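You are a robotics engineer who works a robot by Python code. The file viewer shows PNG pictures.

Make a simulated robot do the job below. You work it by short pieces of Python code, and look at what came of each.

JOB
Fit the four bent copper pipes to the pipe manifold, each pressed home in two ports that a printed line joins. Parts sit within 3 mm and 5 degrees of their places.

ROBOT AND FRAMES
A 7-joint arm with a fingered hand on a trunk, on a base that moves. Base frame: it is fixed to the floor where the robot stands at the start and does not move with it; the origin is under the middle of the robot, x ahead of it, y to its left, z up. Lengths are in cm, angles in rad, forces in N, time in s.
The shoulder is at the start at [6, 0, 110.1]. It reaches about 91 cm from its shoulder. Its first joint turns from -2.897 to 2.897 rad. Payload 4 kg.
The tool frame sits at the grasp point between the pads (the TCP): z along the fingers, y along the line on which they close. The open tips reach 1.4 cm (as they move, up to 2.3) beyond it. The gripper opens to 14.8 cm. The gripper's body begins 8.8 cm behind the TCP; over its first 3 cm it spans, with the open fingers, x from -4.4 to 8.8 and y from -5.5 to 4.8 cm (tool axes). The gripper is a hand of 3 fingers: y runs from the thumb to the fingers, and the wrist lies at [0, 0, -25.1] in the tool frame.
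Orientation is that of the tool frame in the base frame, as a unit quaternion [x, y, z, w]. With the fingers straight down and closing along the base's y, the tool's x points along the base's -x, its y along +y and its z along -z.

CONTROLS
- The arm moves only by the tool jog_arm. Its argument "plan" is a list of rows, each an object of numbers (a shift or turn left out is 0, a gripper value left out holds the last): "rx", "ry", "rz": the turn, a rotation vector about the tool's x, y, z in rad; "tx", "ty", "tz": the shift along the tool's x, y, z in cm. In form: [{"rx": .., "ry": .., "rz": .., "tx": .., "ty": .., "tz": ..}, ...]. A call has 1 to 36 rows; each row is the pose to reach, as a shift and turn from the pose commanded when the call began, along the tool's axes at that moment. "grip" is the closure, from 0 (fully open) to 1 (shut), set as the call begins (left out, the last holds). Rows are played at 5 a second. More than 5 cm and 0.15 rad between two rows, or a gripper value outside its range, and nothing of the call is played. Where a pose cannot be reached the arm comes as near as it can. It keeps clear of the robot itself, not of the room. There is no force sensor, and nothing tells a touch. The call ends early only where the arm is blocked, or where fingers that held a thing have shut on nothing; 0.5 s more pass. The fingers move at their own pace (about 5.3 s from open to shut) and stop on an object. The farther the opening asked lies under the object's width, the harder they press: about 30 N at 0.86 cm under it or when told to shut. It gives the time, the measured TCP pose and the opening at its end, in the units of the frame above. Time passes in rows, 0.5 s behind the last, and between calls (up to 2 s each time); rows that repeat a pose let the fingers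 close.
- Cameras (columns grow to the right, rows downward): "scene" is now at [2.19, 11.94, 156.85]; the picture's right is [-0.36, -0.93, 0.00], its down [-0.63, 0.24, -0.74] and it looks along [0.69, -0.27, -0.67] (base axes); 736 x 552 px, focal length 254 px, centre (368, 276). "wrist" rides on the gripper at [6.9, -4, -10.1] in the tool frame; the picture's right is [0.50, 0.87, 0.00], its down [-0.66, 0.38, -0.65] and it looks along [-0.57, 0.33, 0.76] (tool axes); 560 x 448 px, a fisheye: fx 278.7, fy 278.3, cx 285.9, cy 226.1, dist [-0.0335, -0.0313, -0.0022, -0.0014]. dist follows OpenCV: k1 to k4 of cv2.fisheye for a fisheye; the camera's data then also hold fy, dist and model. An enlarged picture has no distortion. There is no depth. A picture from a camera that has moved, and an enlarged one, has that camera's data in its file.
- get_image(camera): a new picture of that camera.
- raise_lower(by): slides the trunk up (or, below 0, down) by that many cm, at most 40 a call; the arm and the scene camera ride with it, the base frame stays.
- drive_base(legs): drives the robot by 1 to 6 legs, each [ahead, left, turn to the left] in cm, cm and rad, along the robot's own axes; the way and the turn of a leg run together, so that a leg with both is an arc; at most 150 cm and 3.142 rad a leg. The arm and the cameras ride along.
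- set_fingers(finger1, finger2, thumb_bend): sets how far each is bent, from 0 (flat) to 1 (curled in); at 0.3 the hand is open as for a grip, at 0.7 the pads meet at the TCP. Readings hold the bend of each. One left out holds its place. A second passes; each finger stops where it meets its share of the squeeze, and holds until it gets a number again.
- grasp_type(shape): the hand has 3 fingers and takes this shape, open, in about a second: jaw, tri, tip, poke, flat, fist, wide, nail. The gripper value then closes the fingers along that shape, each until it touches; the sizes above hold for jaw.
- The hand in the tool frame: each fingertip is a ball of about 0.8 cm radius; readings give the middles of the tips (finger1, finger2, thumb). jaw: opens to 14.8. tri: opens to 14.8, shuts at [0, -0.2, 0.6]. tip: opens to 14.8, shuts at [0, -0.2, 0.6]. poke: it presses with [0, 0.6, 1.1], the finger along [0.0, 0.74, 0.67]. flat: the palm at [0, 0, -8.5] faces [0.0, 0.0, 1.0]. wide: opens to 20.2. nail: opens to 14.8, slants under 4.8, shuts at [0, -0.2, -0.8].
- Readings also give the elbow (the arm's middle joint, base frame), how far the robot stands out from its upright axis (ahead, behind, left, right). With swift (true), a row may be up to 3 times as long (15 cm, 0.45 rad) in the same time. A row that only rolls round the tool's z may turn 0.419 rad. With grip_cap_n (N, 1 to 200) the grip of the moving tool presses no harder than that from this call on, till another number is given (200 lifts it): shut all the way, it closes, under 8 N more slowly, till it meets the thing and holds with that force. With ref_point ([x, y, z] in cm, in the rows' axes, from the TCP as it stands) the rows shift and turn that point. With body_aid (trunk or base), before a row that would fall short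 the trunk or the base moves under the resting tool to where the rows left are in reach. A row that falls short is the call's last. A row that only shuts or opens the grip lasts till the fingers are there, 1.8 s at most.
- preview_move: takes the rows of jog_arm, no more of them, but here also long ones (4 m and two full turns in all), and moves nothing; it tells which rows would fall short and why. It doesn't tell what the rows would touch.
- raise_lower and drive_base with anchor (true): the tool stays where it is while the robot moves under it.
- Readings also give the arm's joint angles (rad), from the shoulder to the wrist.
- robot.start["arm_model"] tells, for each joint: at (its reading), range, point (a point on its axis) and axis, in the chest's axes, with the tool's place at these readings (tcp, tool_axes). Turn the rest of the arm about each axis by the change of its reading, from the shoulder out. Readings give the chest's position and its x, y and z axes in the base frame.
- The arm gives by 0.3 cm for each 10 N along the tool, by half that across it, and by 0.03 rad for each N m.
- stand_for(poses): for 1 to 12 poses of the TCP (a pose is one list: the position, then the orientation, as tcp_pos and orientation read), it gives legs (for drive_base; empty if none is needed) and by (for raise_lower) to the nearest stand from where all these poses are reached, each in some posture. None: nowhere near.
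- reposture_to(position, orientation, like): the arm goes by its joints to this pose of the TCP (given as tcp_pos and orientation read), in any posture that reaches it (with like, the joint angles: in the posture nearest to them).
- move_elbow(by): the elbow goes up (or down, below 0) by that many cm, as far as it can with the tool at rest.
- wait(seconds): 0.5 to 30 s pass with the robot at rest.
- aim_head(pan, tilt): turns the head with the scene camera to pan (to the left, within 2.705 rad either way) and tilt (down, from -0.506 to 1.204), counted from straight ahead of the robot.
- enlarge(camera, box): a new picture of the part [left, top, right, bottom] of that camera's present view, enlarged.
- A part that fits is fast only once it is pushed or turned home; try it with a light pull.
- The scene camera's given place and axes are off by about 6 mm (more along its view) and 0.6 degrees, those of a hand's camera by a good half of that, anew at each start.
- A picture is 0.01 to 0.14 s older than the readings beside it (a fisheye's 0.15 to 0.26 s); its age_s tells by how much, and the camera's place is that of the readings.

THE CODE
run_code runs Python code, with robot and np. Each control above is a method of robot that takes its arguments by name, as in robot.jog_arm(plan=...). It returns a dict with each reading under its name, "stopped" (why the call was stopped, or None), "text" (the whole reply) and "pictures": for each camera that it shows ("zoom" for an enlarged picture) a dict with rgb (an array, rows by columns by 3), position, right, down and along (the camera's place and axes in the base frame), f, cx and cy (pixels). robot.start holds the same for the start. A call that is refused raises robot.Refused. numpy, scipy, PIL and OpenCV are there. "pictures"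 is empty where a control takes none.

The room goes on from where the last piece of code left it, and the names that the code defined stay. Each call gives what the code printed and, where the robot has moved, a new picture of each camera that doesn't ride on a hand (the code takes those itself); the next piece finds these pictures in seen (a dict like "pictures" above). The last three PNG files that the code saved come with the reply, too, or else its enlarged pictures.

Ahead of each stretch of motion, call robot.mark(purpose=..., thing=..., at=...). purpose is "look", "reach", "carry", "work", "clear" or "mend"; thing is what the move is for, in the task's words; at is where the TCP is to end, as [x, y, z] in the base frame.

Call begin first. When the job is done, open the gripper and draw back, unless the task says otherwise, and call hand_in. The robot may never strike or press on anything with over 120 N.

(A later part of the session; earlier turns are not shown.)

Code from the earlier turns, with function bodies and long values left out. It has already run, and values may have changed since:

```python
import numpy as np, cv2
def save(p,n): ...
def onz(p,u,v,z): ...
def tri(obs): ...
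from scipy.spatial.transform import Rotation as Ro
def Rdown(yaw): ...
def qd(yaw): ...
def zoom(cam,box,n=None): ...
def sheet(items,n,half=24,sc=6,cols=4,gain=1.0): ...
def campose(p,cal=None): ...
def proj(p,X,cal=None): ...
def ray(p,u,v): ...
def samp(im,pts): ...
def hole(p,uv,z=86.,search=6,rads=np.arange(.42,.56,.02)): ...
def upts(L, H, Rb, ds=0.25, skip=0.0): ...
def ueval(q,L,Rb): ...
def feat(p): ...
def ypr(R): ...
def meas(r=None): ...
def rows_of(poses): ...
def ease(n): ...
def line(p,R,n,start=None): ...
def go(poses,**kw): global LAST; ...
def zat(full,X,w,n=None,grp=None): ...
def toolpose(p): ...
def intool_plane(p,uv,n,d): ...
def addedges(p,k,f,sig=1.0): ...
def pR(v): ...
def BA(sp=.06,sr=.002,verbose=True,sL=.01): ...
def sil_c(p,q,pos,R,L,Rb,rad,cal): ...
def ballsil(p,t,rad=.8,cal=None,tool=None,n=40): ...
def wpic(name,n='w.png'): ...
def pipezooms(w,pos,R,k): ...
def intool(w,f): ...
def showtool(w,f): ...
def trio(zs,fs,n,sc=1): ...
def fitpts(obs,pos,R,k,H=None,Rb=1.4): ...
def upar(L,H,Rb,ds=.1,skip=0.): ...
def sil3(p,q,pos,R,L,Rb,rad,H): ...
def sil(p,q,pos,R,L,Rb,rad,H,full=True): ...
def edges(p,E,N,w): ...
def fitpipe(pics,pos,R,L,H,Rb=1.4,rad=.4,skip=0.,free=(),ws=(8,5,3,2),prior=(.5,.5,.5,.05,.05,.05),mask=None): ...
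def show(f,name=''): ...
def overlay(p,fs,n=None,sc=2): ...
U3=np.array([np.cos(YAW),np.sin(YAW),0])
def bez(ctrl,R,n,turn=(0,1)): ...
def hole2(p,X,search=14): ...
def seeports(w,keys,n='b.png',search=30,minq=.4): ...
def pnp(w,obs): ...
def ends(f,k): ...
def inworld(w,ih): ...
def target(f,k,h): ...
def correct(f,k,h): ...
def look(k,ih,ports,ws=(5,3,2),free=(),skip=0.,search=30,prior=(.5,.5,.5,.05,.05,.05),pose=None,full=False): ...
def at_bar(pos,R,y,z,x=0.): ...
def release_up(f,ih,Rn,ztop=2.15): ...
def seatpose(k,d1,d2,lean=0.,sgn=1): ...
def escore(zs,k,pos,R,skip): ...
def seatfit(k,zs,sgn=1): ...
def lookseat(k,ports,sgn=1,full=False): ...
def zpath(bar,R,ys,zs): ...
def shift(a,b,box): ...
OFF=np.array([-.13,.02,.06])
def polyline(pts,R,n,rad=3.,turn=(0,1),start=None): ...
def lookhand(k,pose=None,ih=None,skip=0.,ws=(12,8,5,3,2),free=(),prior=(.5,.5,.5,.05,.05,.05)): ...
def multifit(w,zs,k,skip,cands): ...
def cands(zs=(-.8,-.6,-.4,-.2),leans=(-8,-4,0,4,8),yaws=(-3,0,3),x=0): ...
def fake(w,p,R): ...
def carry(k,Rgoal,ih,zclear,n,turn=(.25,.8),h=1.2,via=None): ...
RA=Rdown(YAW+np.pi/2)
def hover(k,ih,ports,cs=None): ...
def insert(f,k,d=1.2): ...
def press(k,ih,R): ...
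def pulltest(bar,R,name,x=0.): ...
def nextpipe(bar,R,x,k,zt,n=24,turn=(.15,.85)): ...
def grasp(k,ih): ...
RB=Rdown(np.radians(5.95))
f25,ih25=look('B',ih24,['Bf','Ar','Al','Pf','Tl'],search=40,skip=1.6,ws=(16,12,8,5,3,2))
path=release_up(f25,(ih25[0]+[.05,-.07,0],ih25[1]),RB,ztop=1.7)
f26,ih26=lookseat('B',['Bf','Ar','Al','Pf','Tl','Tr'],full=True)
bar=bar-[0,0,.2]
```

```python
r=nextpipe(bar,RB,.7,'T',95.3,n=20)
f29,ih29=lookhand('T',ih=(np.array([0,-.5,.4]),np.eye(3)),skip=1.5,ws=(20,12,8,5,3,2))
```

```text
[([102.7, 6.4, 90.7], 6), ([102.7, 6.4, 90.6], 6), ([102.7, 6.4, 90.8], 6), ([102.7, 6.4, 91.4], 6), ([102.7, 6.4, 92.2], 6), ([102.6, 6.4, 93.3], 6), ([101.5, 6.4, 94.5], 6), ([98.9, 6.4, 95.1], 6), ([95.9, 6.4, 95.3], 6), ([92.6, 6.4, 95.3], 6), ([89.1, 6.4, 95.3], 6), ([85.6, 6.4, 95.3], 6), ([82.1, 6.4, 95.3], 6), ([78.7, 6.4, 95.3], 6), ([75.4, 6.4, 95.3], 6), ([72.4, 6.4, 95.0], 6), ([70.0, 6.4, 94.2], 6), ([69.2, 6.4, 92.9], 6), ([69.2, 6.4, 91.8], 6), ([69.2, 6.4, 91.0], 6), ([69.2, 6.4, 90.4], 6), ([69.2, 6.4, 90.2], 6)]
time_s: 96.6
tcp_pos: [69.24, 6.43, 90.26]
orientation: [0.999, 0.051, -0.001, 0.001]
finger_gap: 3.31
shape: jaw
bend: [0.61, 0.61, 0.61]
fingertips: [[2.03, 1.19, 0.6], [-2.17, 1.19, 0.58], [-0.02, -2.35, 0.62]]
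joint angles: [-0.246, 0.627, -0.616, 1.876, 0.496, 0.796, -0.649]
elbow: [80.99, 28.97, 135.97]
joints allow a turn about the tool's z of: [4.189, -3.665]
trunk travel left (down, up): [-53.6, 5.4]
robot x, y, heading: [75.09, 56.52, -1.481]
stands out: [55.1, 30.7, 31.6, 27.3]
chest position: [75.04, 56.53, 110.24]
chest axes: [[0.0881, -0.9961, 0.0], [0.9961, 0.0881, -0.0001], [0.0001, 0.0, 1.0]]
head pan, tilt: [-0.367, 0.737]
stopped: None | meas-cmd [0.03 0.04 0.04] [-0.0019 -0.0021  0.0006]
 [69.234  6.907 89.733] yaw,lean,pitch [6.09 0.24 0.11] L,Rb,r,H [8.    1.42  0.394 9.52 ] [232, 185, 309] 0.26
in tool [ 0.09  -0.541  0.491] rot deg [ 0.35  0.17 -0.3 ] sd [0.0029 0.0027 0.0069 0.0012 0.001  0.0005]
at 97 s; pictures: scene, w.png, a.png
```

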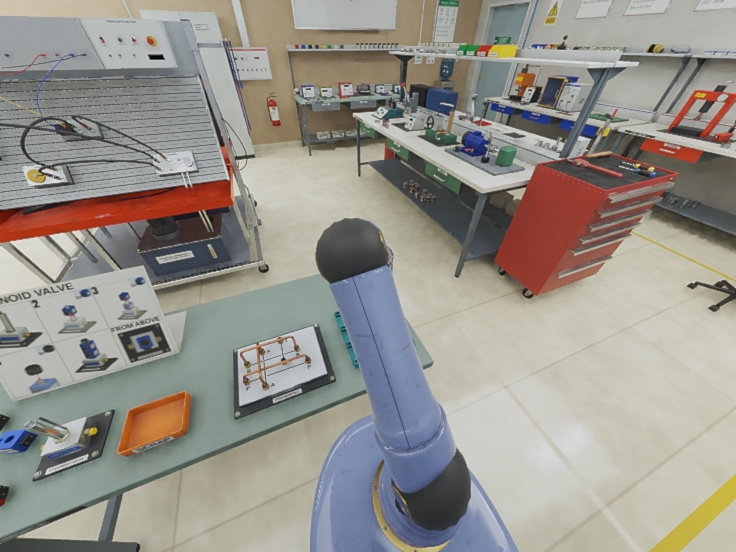

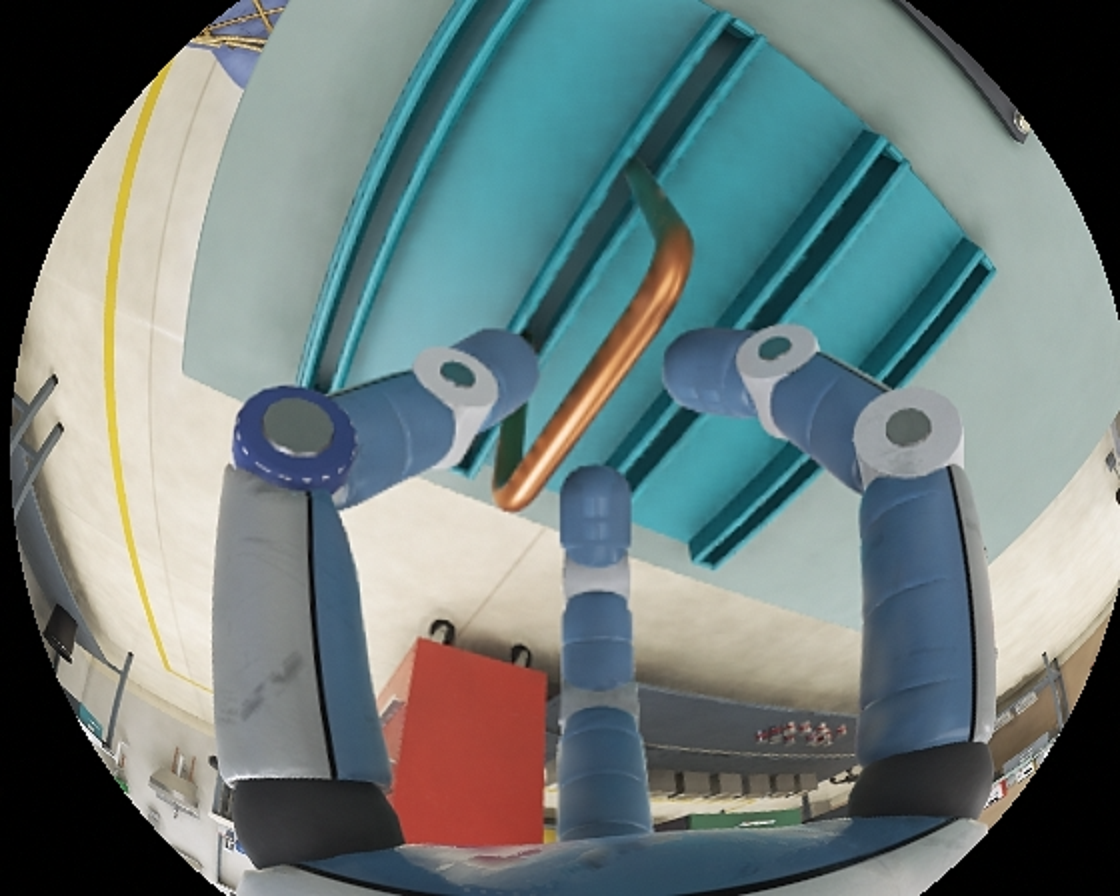

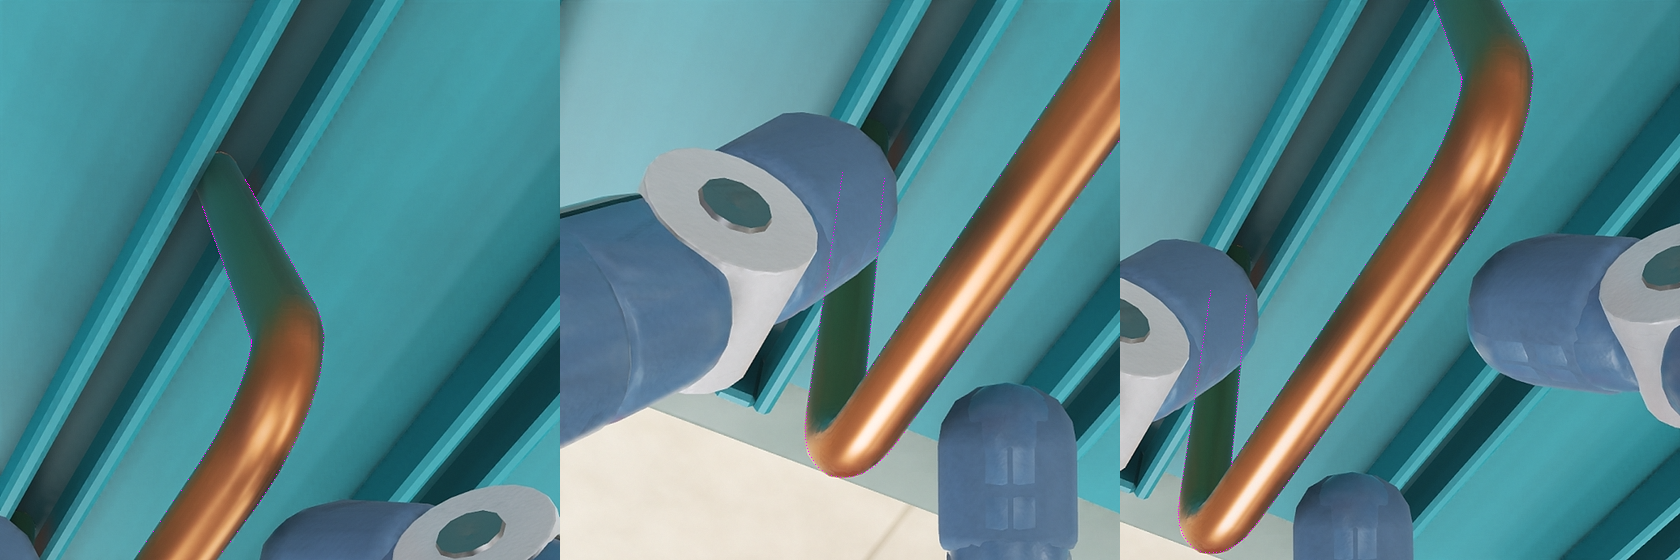

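```python
f30,ih30=grasp('T',ih29)
```

```text
time_s: 99.0
tcp_pos: [69.33, 6.55, 90.09]
orientation: [0.999, 0.051, 0.0, 0.001]
finger_gap: 0.47
shape: jaw
bend: [0.71, 0.71, 0.67]
fingertips: [[0.44, 0.24, 0.48], [-0.5, 0.27, 0.57], [0.0, -1.14, 0.41]]
joint angles: [-0.246, 0.625, -0.616, 1.883, 0.497, 0.789, -0.653]
elbow: [80.99, 28.97, 135.97]
joints allow a turn about the tool's z of: [4.189, -3.665]
trunk travel left (down, up): [-53.6, 5.4]
robot x, y, heading: [75.09, 56.52, -1.481]
stands out: [55.0, 30.7, 31.6, 27.3]
chest position: [75.04, 56.52, 110.24]
chest axes: [[0.0881, -0.9961, -0.0001], [0.9961, 0.0881, 0.0], [0.0001, -0.0001, 1.0]]
head pan, tilt: [-0.367, 0.737]
stopped: None | meas-cmd [ 0.05 -0.01 -0.08] [-0.002  -0.0001  0.0006]
 [69.349  6.918 90.202] yaw,lean,pitch [ 5.7  -0.14 -1.14] L,Rb,r,H [8.    1.42  0.394 9.52 ] [243, 141, 250] 0.24
in tool [ 0.09  -0.406 -0.002] rot deg [ 0.02 -1.14  0.08] sd [0.0027 0.0023 0.0054 0.0011 0.0009 0.0005]
at 99 s; pictures: scene, w.png, a.png
```

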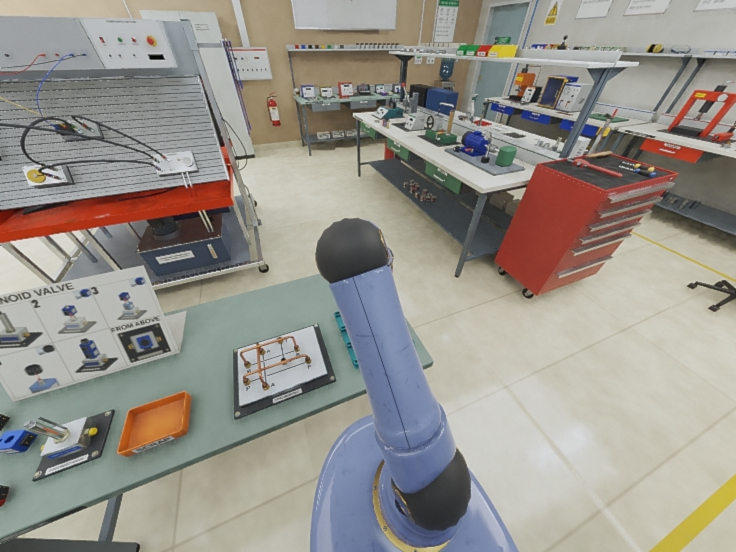

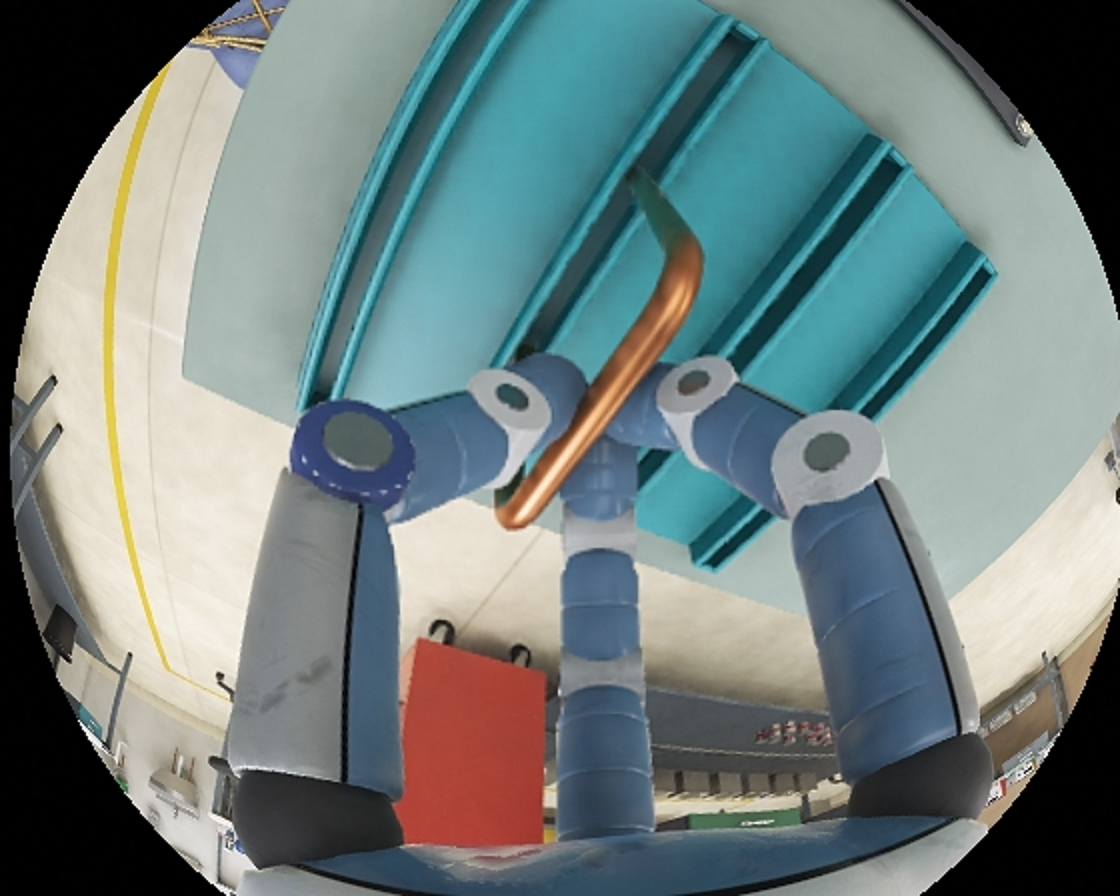

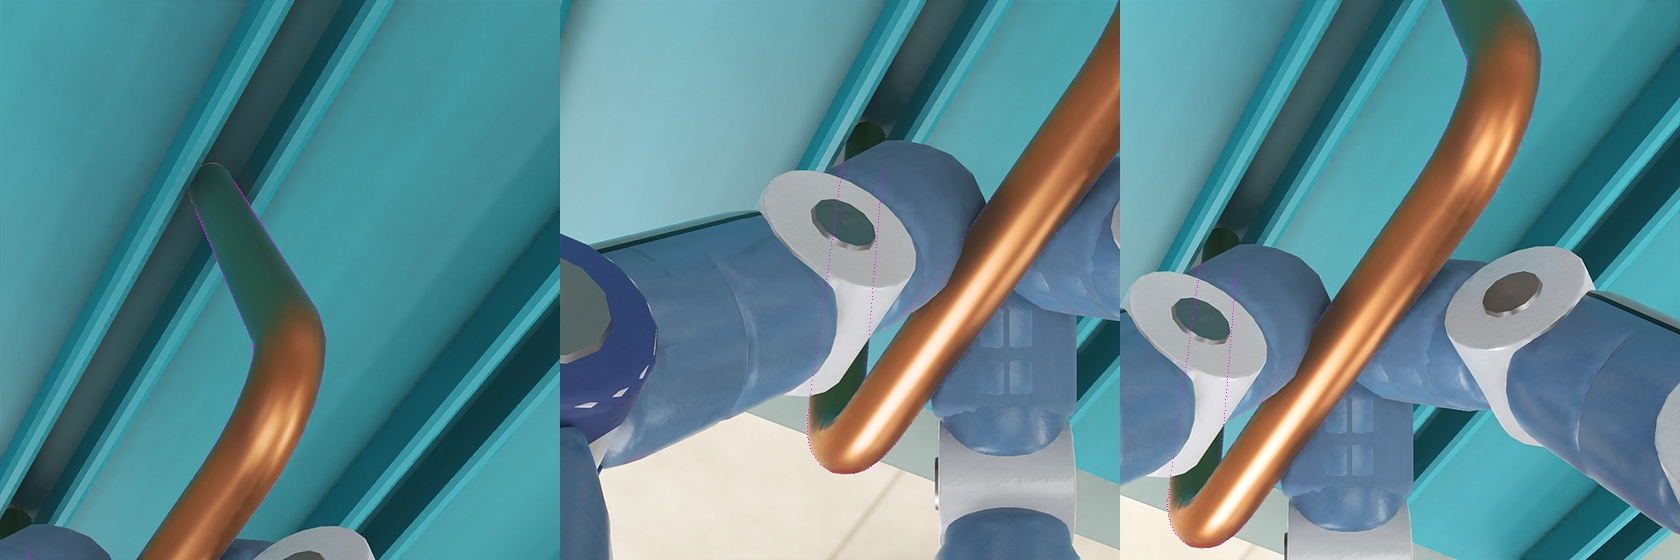

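```python
OFF=OFF+.14*U3
path=carry('T',RA,(np.array([.09,-.38,-.15]),Ro.from_rotvec(np.radians([-.5,-1.7,-.1])).as_matrix()),92.8,29,turn=(.14,.73),h=1.2)
print(robot.preview_move(plan=rows_of(path))['text'])
robot.mark(purpose='carry',thing='bent copper pipe for line T',at=[float(x) for x in path[-1][0]-[0,0,.9]])
r=go(path)
f31,ih31=hover('T',ih30,['Tl','Tr','Bn','Pn','Al','Pf','Bf'],cs=cands(zs=(-.6,-.4,-.2,0),leans=(-6,-3,-1,1,3)))
```

```text
[([69.3, 6.6, 90.3], 6), ([69.3, 6.6, 90.6], 6), ([69.3, 6.6, 91.2], 6), ([69.3, 6.6, 91.9], 6), ([69.3, 6.6, 92.9], 7), ([69.3, 6.6, 93.9], 9), ([69.3, 6.6, 95.2], 13), ([69.3, 6.6, 96.5], 18), ([69.3, 6.6, 98.0], 24), ([69.3, 6.6, 99.5], 31), ([70.3, 6.5, 101.0], 38), ([72.9, 6.4, 101.9], 46), ([75.9, 6.4, 102.2], 54), ([79.0, 6.3, 102.2], 62), ([82.2, 6.2, 102.2], 69), ([85.3, 6.1, 102.2], 76), ([88.4, 6.0, 102.2], 82), ([91.5, 5.9, 102.2], 88), ([94.4, 5.8, 102.2], 92), ([97.1, 5.7, 101.9], 95), ([99.5, 5.6, 101.3], 96), ([100.7, 5.6, 100.2], 96), ([101.0, 5.6, 98.9], 96), ([101.0, 5.6, 97.9], 96), ([101.0, 5.6, 96.9], 96), ([101.0, 5.6, 96.2], 96), ([101.0, 5.6, 95.6], 96), ([101.0, 5.6, 95.3], 96), ([101.0, 5.6, 95.2], 96)]
every row is in reach
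fingertips at the last pose, as now bent (base frame): [[101.3, 6.2, 94.7], [101.4, 5.1, 94.6], [99.8, 5.4, 94.7]]
time_s: 105.1
tcp_pos: [101.08, 5.68, 95.17]
orientation: [0.671, 0.742, 0.007, -0.016]
finger_gap: 0.39
shape: jaw
bend: [0.71, 0.71, 0.67]
fingertips: [[0.44, 0.24, 0.48], [-0.5, 0.27, 0.57], [0.01, -1.09, 0.49]]
joint angles: [-0.585, 0.663, -0.237, 1.491, 0.173, 1.042, -1.279]
elbow: [89.65, 31.52, 134.63]
joints allow a turn about the tool's z of: [4.887, -2.443]
trunk travel left (down, up): [-53.6, 5.4]
robot x, y, heading: [75.09, 56.52, -1.481]
stands out: [58.9, 30.7, 31.6, 27.2]
chest position: [75.05, 56.52, 110.23]
chest axes: [[0.0881, -0.9961, -0.0001], [0.9961, 0.0881, -0.0001], [0.0002, -0.0001, 1.0]]
head pan, tilt: [-0.367, 0.737]
stopped: None | meas-cmd [ 0.09  0.12 -0.02] [0.0023 0.0035 0.0014]
Tl [ 9.3 -4.3] 0.451 0.56 f 1689.4
Tr [10.9 -6.9] 0.448 0.78 f 2089.0
Bn [12.5 -5.6] 0.449 0.6 f 1679.0
Pn [ 8.8 -0.2] 0.437 0.21 f 1071.3
Al [ 3.7 -1.4] 0.448 0.61 f 1039.5
Pf [-35.2   6.2] 0.431 0.17 f 1321.5
Bf [ 5.2 -5. ] 0.449 0.61 f 1873.0
pnp [-0.096  0.101 -0.082] [ 0.4 -0.1 -1.5] res [ 0.4  0.1 -0.4 -0.6 -0.6  0.6  0.2  0.2  0.4 -0.2]
 [100.634   5.599  95.272] yaw,lean,pitch [96.36 -0.09 -0.08] L,Rb,r,H [8.    1.42  0.394 9.52 ] [305, 166, 284] 0.25
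in tool [ 0.094 -0.373 -0.088] rot deg [-0.58 -1.97 -0.73] sd [0.0022 0.0024 0.0054 0.0003 0.0004 0.0003]
end at Tl u,v,z [0.02  0.007 1.183]
end at Tr u,v,z [0.091 0.007 1.194]
at 105 s; pictures: scene, w.png, b.png, a.png
```

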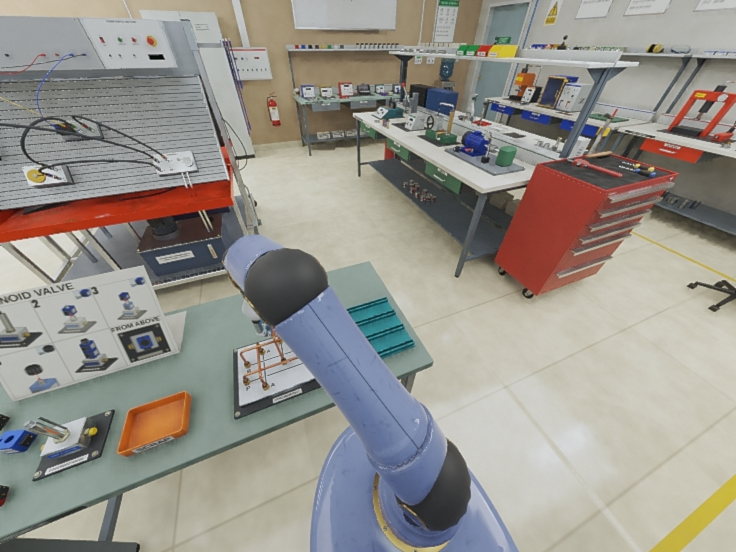

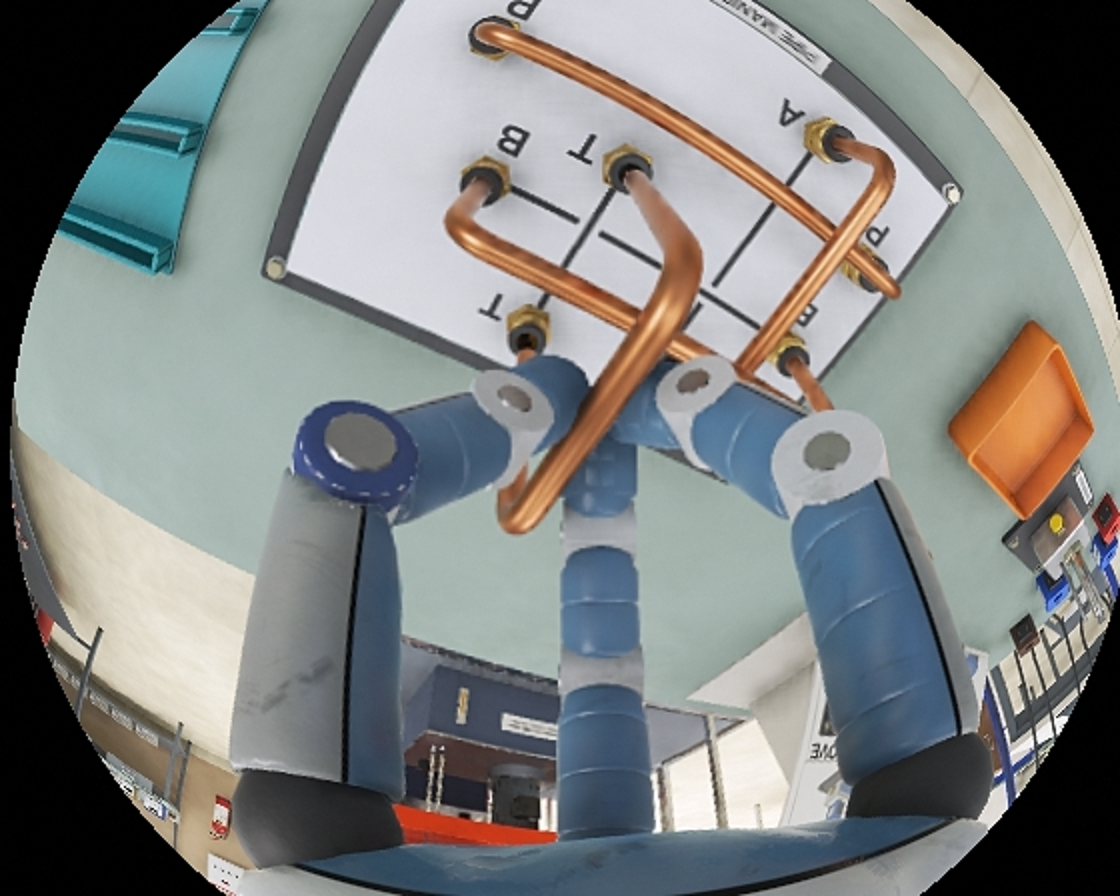

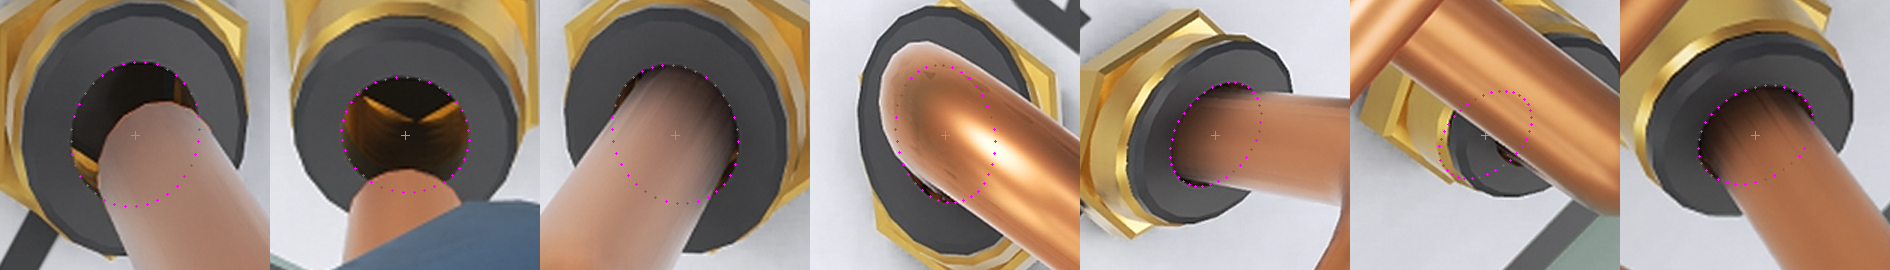

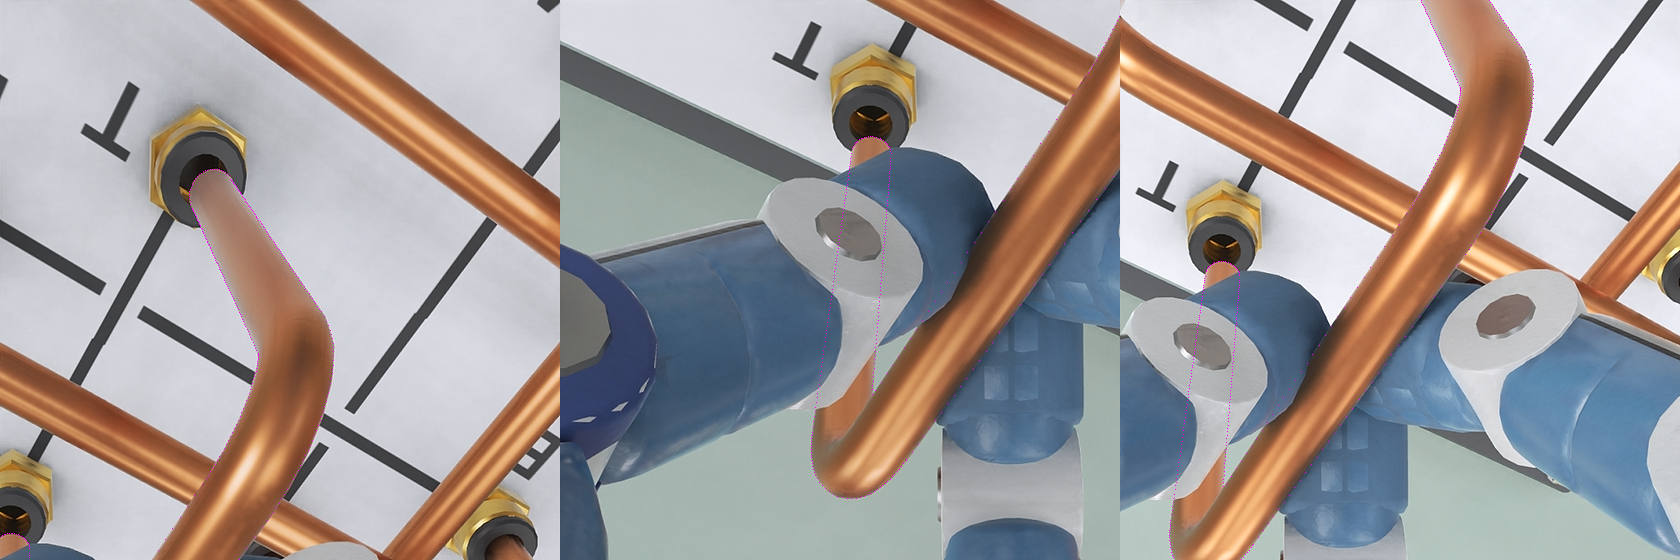

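```python
r=go(line(*correct(f31,'T',.25),5))
f32,ih32=look('T',ih31,['Tl','Tr','Bn','Al','Bf'],search=40,ws=(8,5,3,2))
```

```text
time_s: 106.4
tcp_pos: [101.03, 5.44, 94.27]
orientation: [0.674, 0.739, 0.009, -0.016]
finger_gap: 0.39
shape: jaw
bend: [0.71, 0.71, 0.67]
fingertips: [[0.44, 0.24, 0.48], [-0.5, 0.27, 0.57], [0.01, -1.09, 0.49]]
joint angles: [-0.579, 0.682, -0.234, 1.492, 0.176, 1.025, -1.276]
elbow: [89.81, 31.12, 133.95]
joints allow a turn about the tool's z of: [4.887, -2.443]
trunk travel left (down, up): [-53.6, 5.4]
robot x, y, heading: [75.09, 56.52, -1.481]
stands out: [59.2, 30.7, 31.6, 27.2]
chest position: [75.06, 56.5, 110.23]
chest axes: [[0.0881, -0.9961, -0.0003], [0.9961, 0.0881, -0.0002], [0.0002, -0.0003, 1.0]]
head pan, tilt: [-0.367, 0.737]
stopped: None | meas-cmd [ 0.08 -0.09  0.02] [-0.002   0.0047  0.0009]
Tl [-1.  -2.1] 0.45 0.58 f 1684.2
Tr [ 0.  -5.2] 0.448 0.57 f 2089.0
Bn [ 2.3 -4. ] 0.449 0.6 f 1697.4
Al [-3.3  0.3] 0.449 0.67 f 984.8
Bf [-4.9 -3.4] 0.448 0.64 f 1838.1
pnp [-0.018  0.071 -0.078] [ 0.1  1.5 -1.3] res [ 0.4 -0.1 -0.3 -0.5 -0.5  0.5 -0.1  0.4  0.6 -0.2]
 [100.602   5.49   94.266] yaw,lean,pitch [95.89 -0.21 -0.08] L,Rb,r,H [8.    1.42  0.394 9.52 ] [302, 166, 278] 0.26
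in tool [ 0.093 -0.375 -0.08 ] rot deg [-0.67 -1.97 -0.7 ] sd [0.0022 0.0025 0.0054 0.0004 0.0005 0.0003]
end at Tl u,v,z [ 0.031 -0.098  0.177]
end at Tr u,v,z [ 0.036 -0.098  0.188]
at 106 s; pictures: scene, b.png, a.png
```

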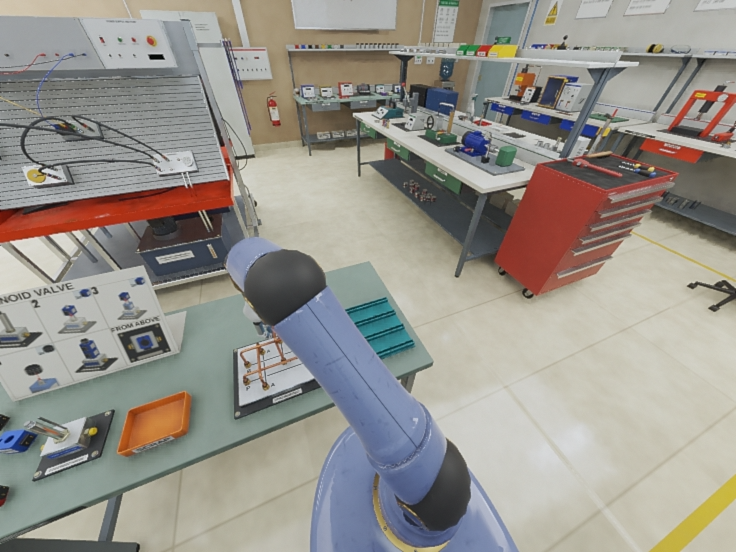

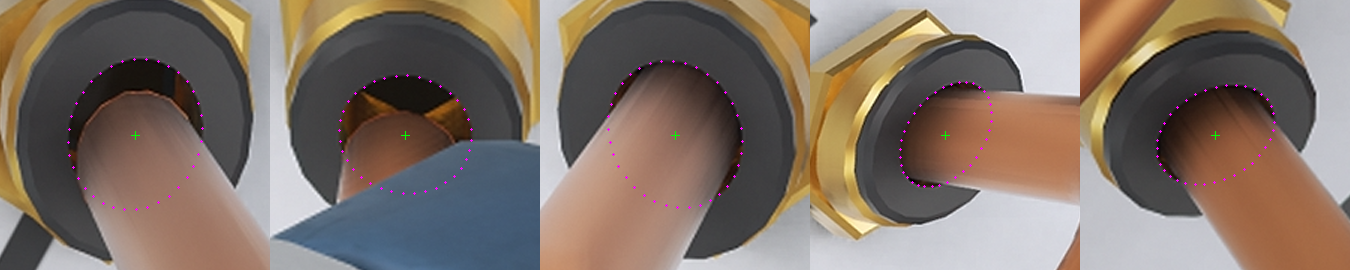

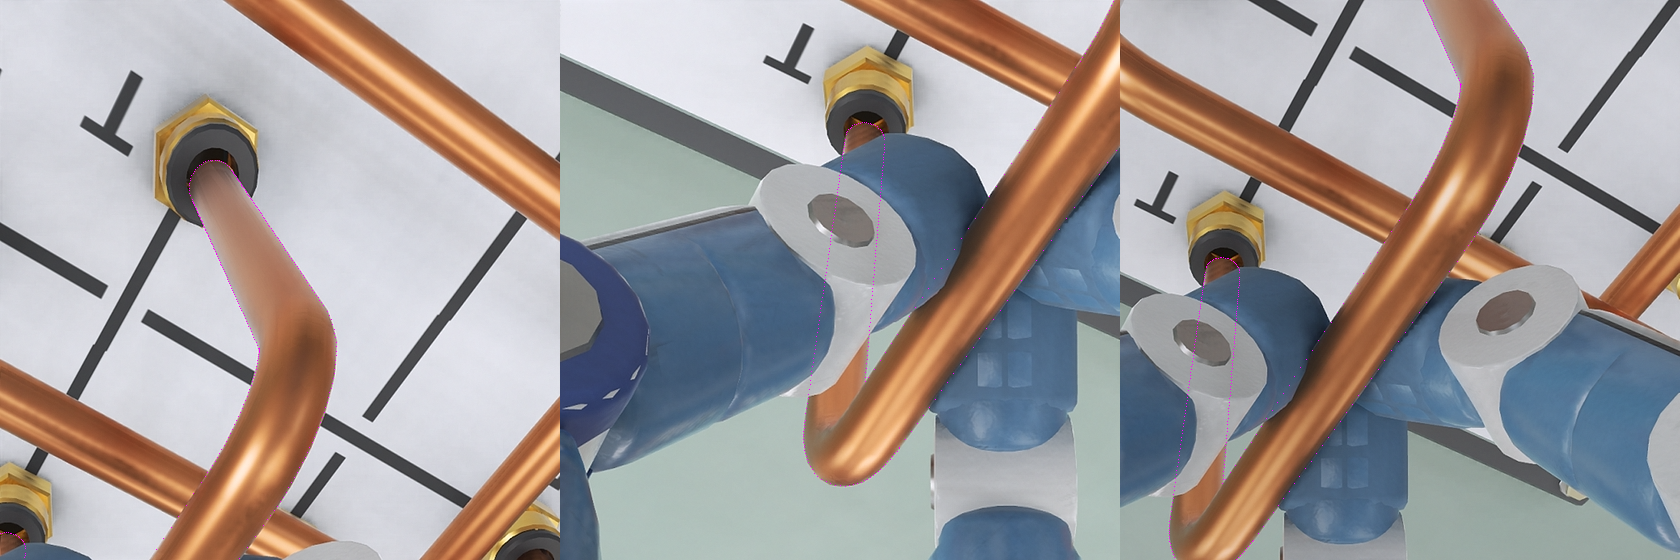

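```python
path=[correct(f32,'T',h) for h in(.15,.09,-.03,-.22,-.48,-.77,-1.0,-1.12)]
robot.mark(purpose='work',thing='bent copper pipe into the two T ports',at=[float(x) for x in path[-1][0]])
r=go(path)
f33,ih33=look('T',ih32,['Tl','Tr','Bn','Al','Bf'],search=40,skip=1.6,ws=(16,12,8,5,3,2))
```

```text
time_s: 108.3
tcp_pos: [100.99, 5.62, 92.82]
orientation: [0.674, 0.739, 0.009, -0.016]
finger_gap: 0.39
shape: jaw
bend: [0.71, 0.71, 0.67]
fingertips: [[0.44, 0.24, 0.48], [-0.5, 0.27, 0.57], [0.01, -1.09, 0.49]]
joint angles: [-0.578, 0.696, -0.229, 1.511, 0.18, 0.99, -1.278]
elbow: [90.03, 31.01, 133.98]
joints allow a turn about the tool's z of: [4.887, -2.443]
trunk travel left (down, up): [-53.6, 5.4]
robot x, y, heading: [75.09, 56.52, -1.481]
stands out: [59.0, 30.7, 31.6, 27.2]
chest position: [75.05, 56.51, 110.23]
chest axes: [[0.0881, -0.9961, -0.0002], [0.9961, 0.0881, -0.0002], [0.0002, -0.0002, 1.0]]
head pan, tilt: [-0.367, 0.737]
stopped: None | meas-cmd [ 0.05  0.   -0.12] [-0.0058  0.0034  0.0001]
Tl [17.1 18.5] 0.45 0.51 f 1713.5
Tr [-14.9 -24.3] 0.429 0.15 f 2089.0
Bn [23.2 16.7] 0.445 0.61 f 1710.7
Al [ 3.6 13.1] 0.444 0.64 f 962.2
Bf [8.4 9.2] 0.447 0.64 f 1831.9
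pnp [-0.161 -0.05  -0.176] [ 1.2 -0.8 -1. ] res [-0.3 -0.5 -0.1  0.1  0.1  0.4  0.3  0.1]
 [100.524   5.632  93.001] yaw,lean,pitch [95.93 -0.05  0.  ] L,Rb,r,H [8.    1.42  0.394 9.52 ] [227, 134, 249] 0.25
in tool [ 0.093 -0.375 -0.087] rot deg [-0.63 -1.84 -0.78] sd [0.0023 0.0028 0.006  0.0013 0.0009 0.0004]
end at Tl u,v,z [-0.061  0.065 -1.082]
end at Tr u,v,z [-0.05   0.065 -1.083]
at 108 s; pictures: scene, b.png, a.png
```

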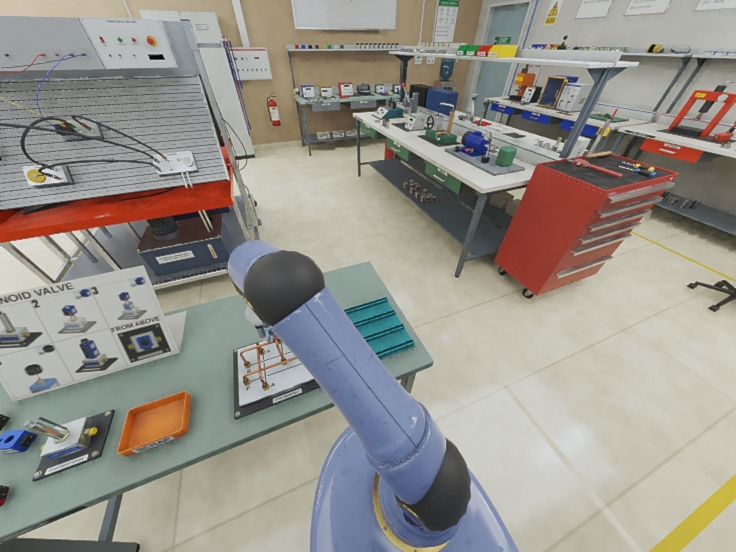

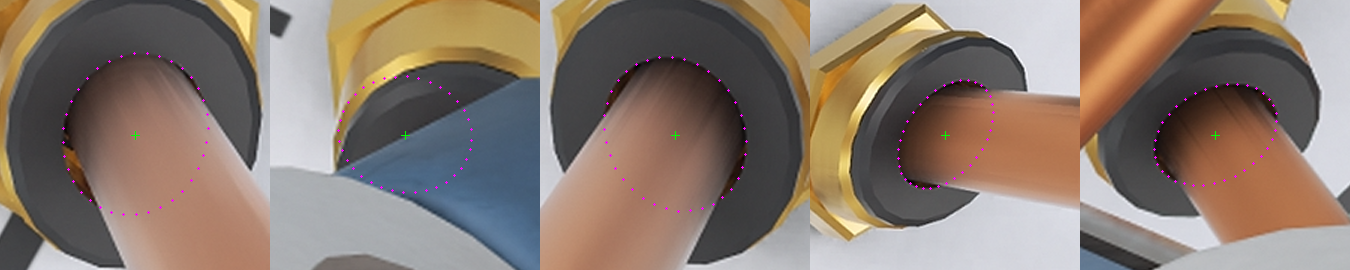

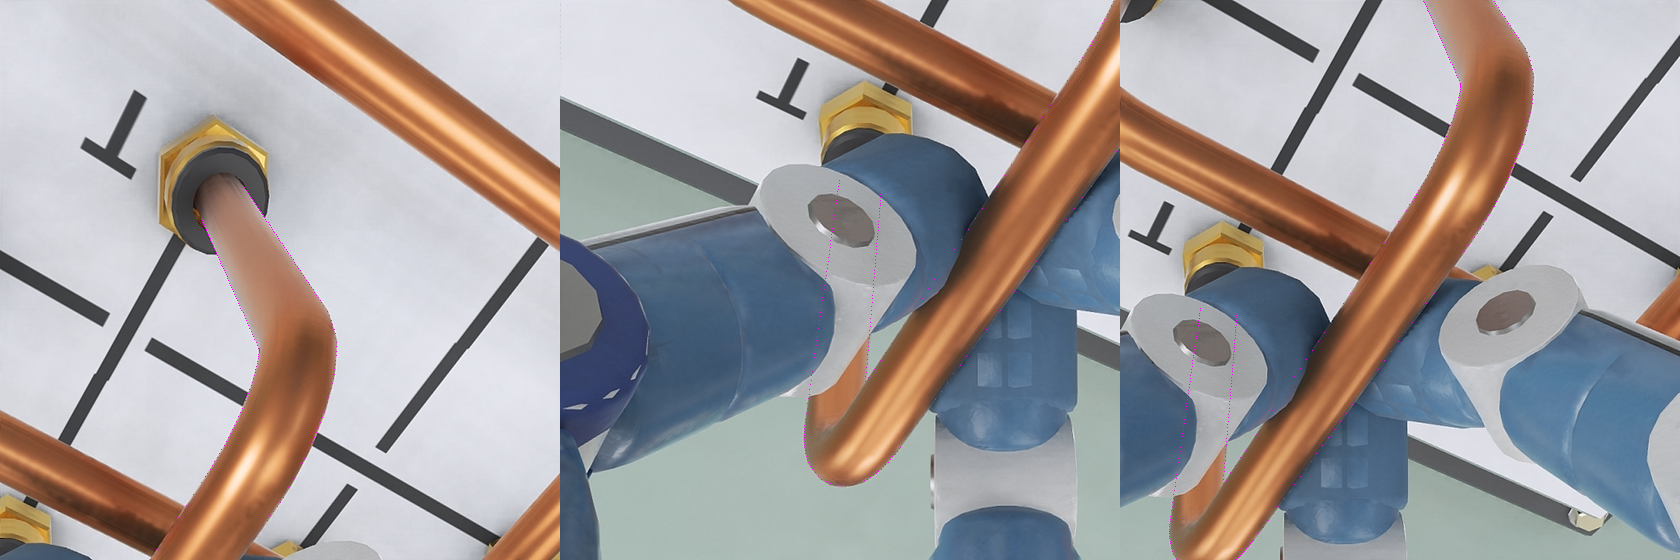

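```python
path=release_up(f33,(ih33[0]+[-.05,.06,0],ih33[1]),RA,ztop=1.7)
robot.mark(purpose='reach',thing='top of the T pipe, to press it home',at=[float(x) for x in path[-1][0]])
r=go(path,grip=.8)
f34,ih34=lookseat('T',['Tl','Tr','Bn','Al','Bf','Ar'],full=True)
```

```text
time_s: 110.4
tcp_pos: [101.1, 5.78, 94.76]
orientation: [0.671, 0.742, 0.0, 0.002]
finger_gap: 2.83
shape: jaw
bend: [0.62, 0.62, 0.62]
fingertips: [[1.96, 1.08, 0.58], [-1.85, 1.19, 0.56], [0.06, -2.28, 0.61]]
joint angles: [-0.604, 0.646, -0.255, 1.541, 0.187, 0.977, -1.29]
elbow: [89.5, 32.32, 134.99]
joints allow a turn about the tool's z of: [4.887, -2.443]
trunk travel left (down, up): [-53.6, 5.4]
robot x, y, heading: [75.09, 56.52, -1.481]
stands out: [58.8, 30.7, 31.6, 27.2]
chest position: [75.04, 56.54, 110.21]
chest axes: [[0.0881, -0.9961, 0.0001], [0.9961, 0.0881, -0.0001], [0.0001, 0.0001, 1.0]]
head pan, tilt: [-0.367, 0.737]
stopped: None | meas-cmd [-0.08  0.09  0.02] [-0.0027 -0.003   0.0031]
Tl [24.7 -6.8] 0.456 0.6 f 1666.1
Tr [24.  -3.3] 0.453 0.43 f 2089.0
Bn [22.1 -6.9] 0.453 0.61 f 1645.9
Al [19.6 -6.4] 0.456 0.62 f 995.7
Bf [0. 0.] 0 0 f 1869.7
Ar [-33.6 -36.1] 0.43 0.11 f 2089.0
pnp [-0.187  0.033  0.084] [ 0.5 -3.  -0.7] res [ 0.  -0.2 -0.2 -0.6 -0.2  0.7  0.2  0.2]
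init [20.46  1.4   0.  ]
 [100.693   5.474  92.528] yaw,lean,pitch [95.97  0.82  0.88] L,Rb,r,H [8.    1.42  0.394 9.52 ] [225, 154, 349] 0.23
in tool [-0.103 -0.442  2.129] rot deg [ 0.9   1.02 -0.29] sd [0.0023 0.0033 0.0064 0.0013 0.001  0.0004]
end at Tl u,v,z [-0.058  0.035 -1.492]
end at Tr u,v,z [-0.042  0.036 -1.615]
at 111 s; pictures: scene, w.png, b.png, a.png
```

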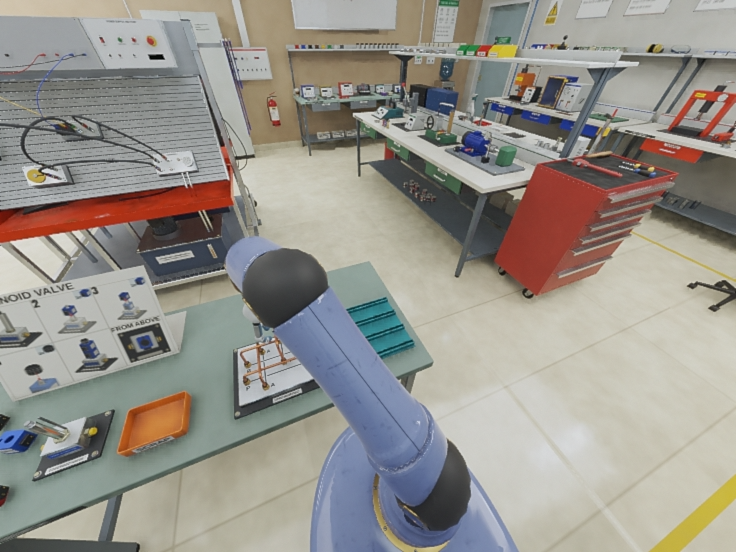

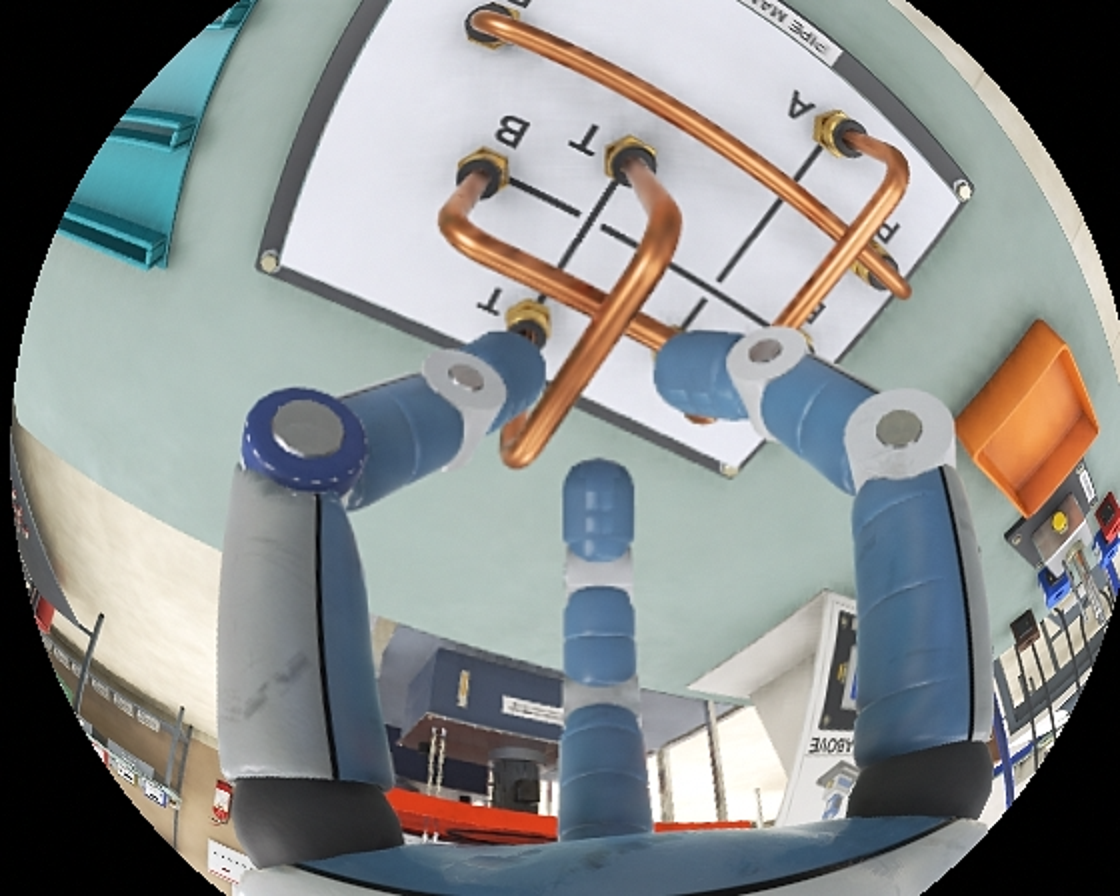

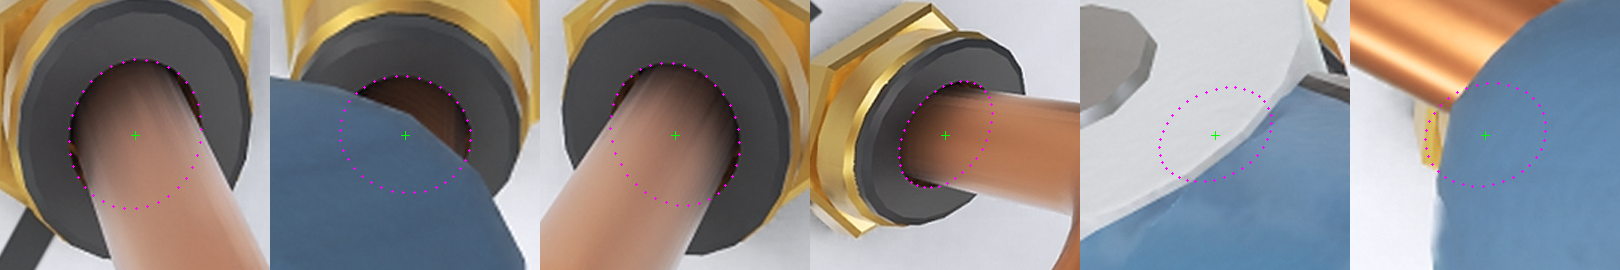

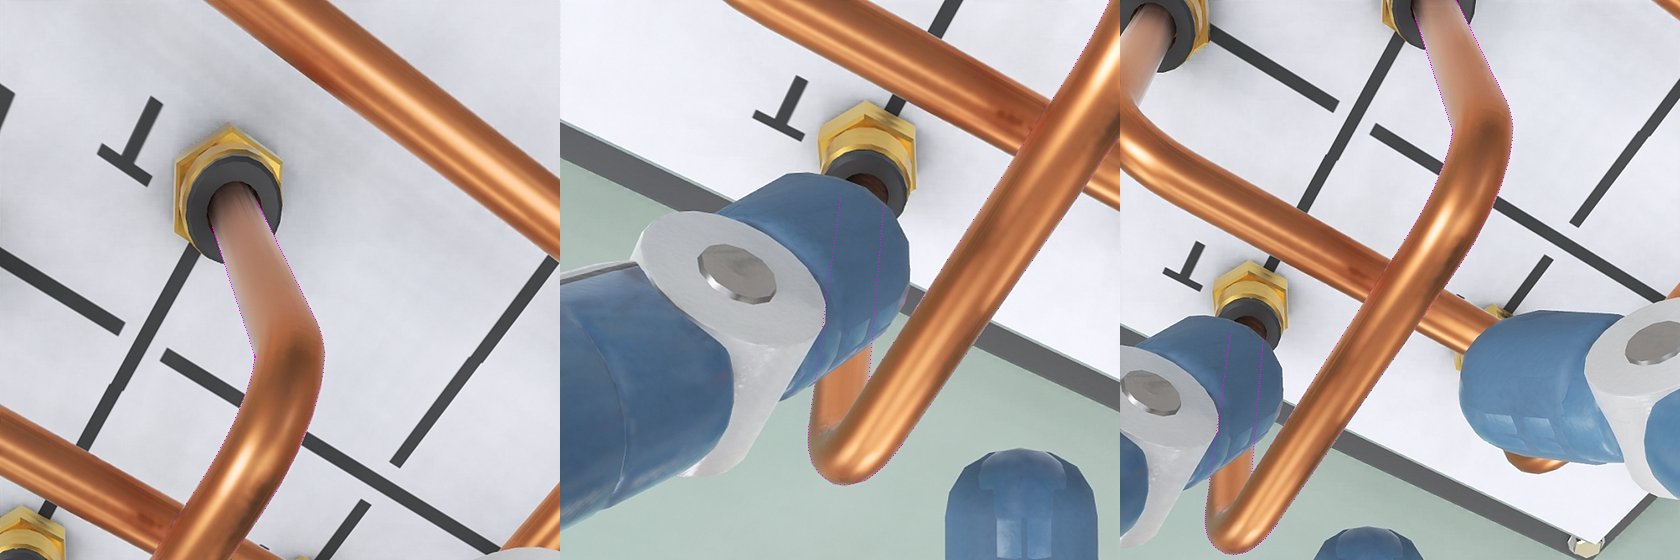

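```python
bar=press('T',(ih34[0]+[.1,-.07,0],ih34[1]),RA)
f35,ih35=lookseat('T',['Tl','Tr','Bn','Al','Bf'],full=True)
```

```text
time_s: 113.6
tcp_pos: [100.76, 5.61, 94.12]
orientation: [0.671, 0.741, -0.001, 0.002]
finger_gap: 0.0
shape: jaw
bend: [0.69, 0.69, 0.7]
fingertips: [[0.65, 0.62, 0.63], [-0.49, 0.73, 0.8], [0.01, -0.44, 0.56]]
joint angles: [-0.597, 0.654, -0.253, 1.546, 0.185, 0.96, -1.293]
elbow: [89.73, 31.86, 134.45]
joints allow a turn about the tool's z of: [4.887, -2.443]
trunk travel left (down, up): [-53.6, 5.4]
robot x, y, heading: [75.09, 56.52, -1.483]
stands out: [58.1, 30.7, 31.6, 27.3]
chest position: [75.02, 56.72, 110.15]
chest axes: [[0.088, -0.9961, 0.0014], [0.9961, 0.088, 0.0008], [-0.0009, 0.0013, 1.0]]
head pan, tilt: [-0.367, 0.737]
stopped: None | meas-cmd [-0.12 -0.04  0.99] [-0.0012 -0.0043  0.0044]
Tl [25.2 -0.4] 0.454 0.6 f 1671.3
Tr [23.8  0.4] 0.452 0.62 f 2089.0
Bn [24.2 -2.7] 0.449 0.6 f 1681.6
Al [17.6 -0.1] 0.454 0.64 f 963.0
Bf [21.2  2.6] 0.453 0.62 f 1835.0
pnp [-0.202  0.011  0.036] [ 0.8 -1.2 -2.9] res [ 0.1 -0.3 -0.6 -0.7 -0.1  0.9 -0.   0.3  0.5 -0.2]
init [18.66  2.2   0.03]
 [100.636   5.572  92.372] yaw,lean,pitch [96.02  0.44  0.19] L,Rb,r,H [8.    1.42  0.394 9.52 ] [213, 74, 253] 0.24
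in tool [ 0.086 -0.051  1.731] rot deg [ 0.46  0.54 -0.4 ] sd [0.0101 0.0046 0.0267 0.0023 0.0014 0.001 ]
end at Tl u,v,z [-0.045  0.024 -1.698]
end at Tr u,v,z [-0.022  0.024 -1.725]
at 114 s; pictures: scene, w.png, b.png, a.png
```

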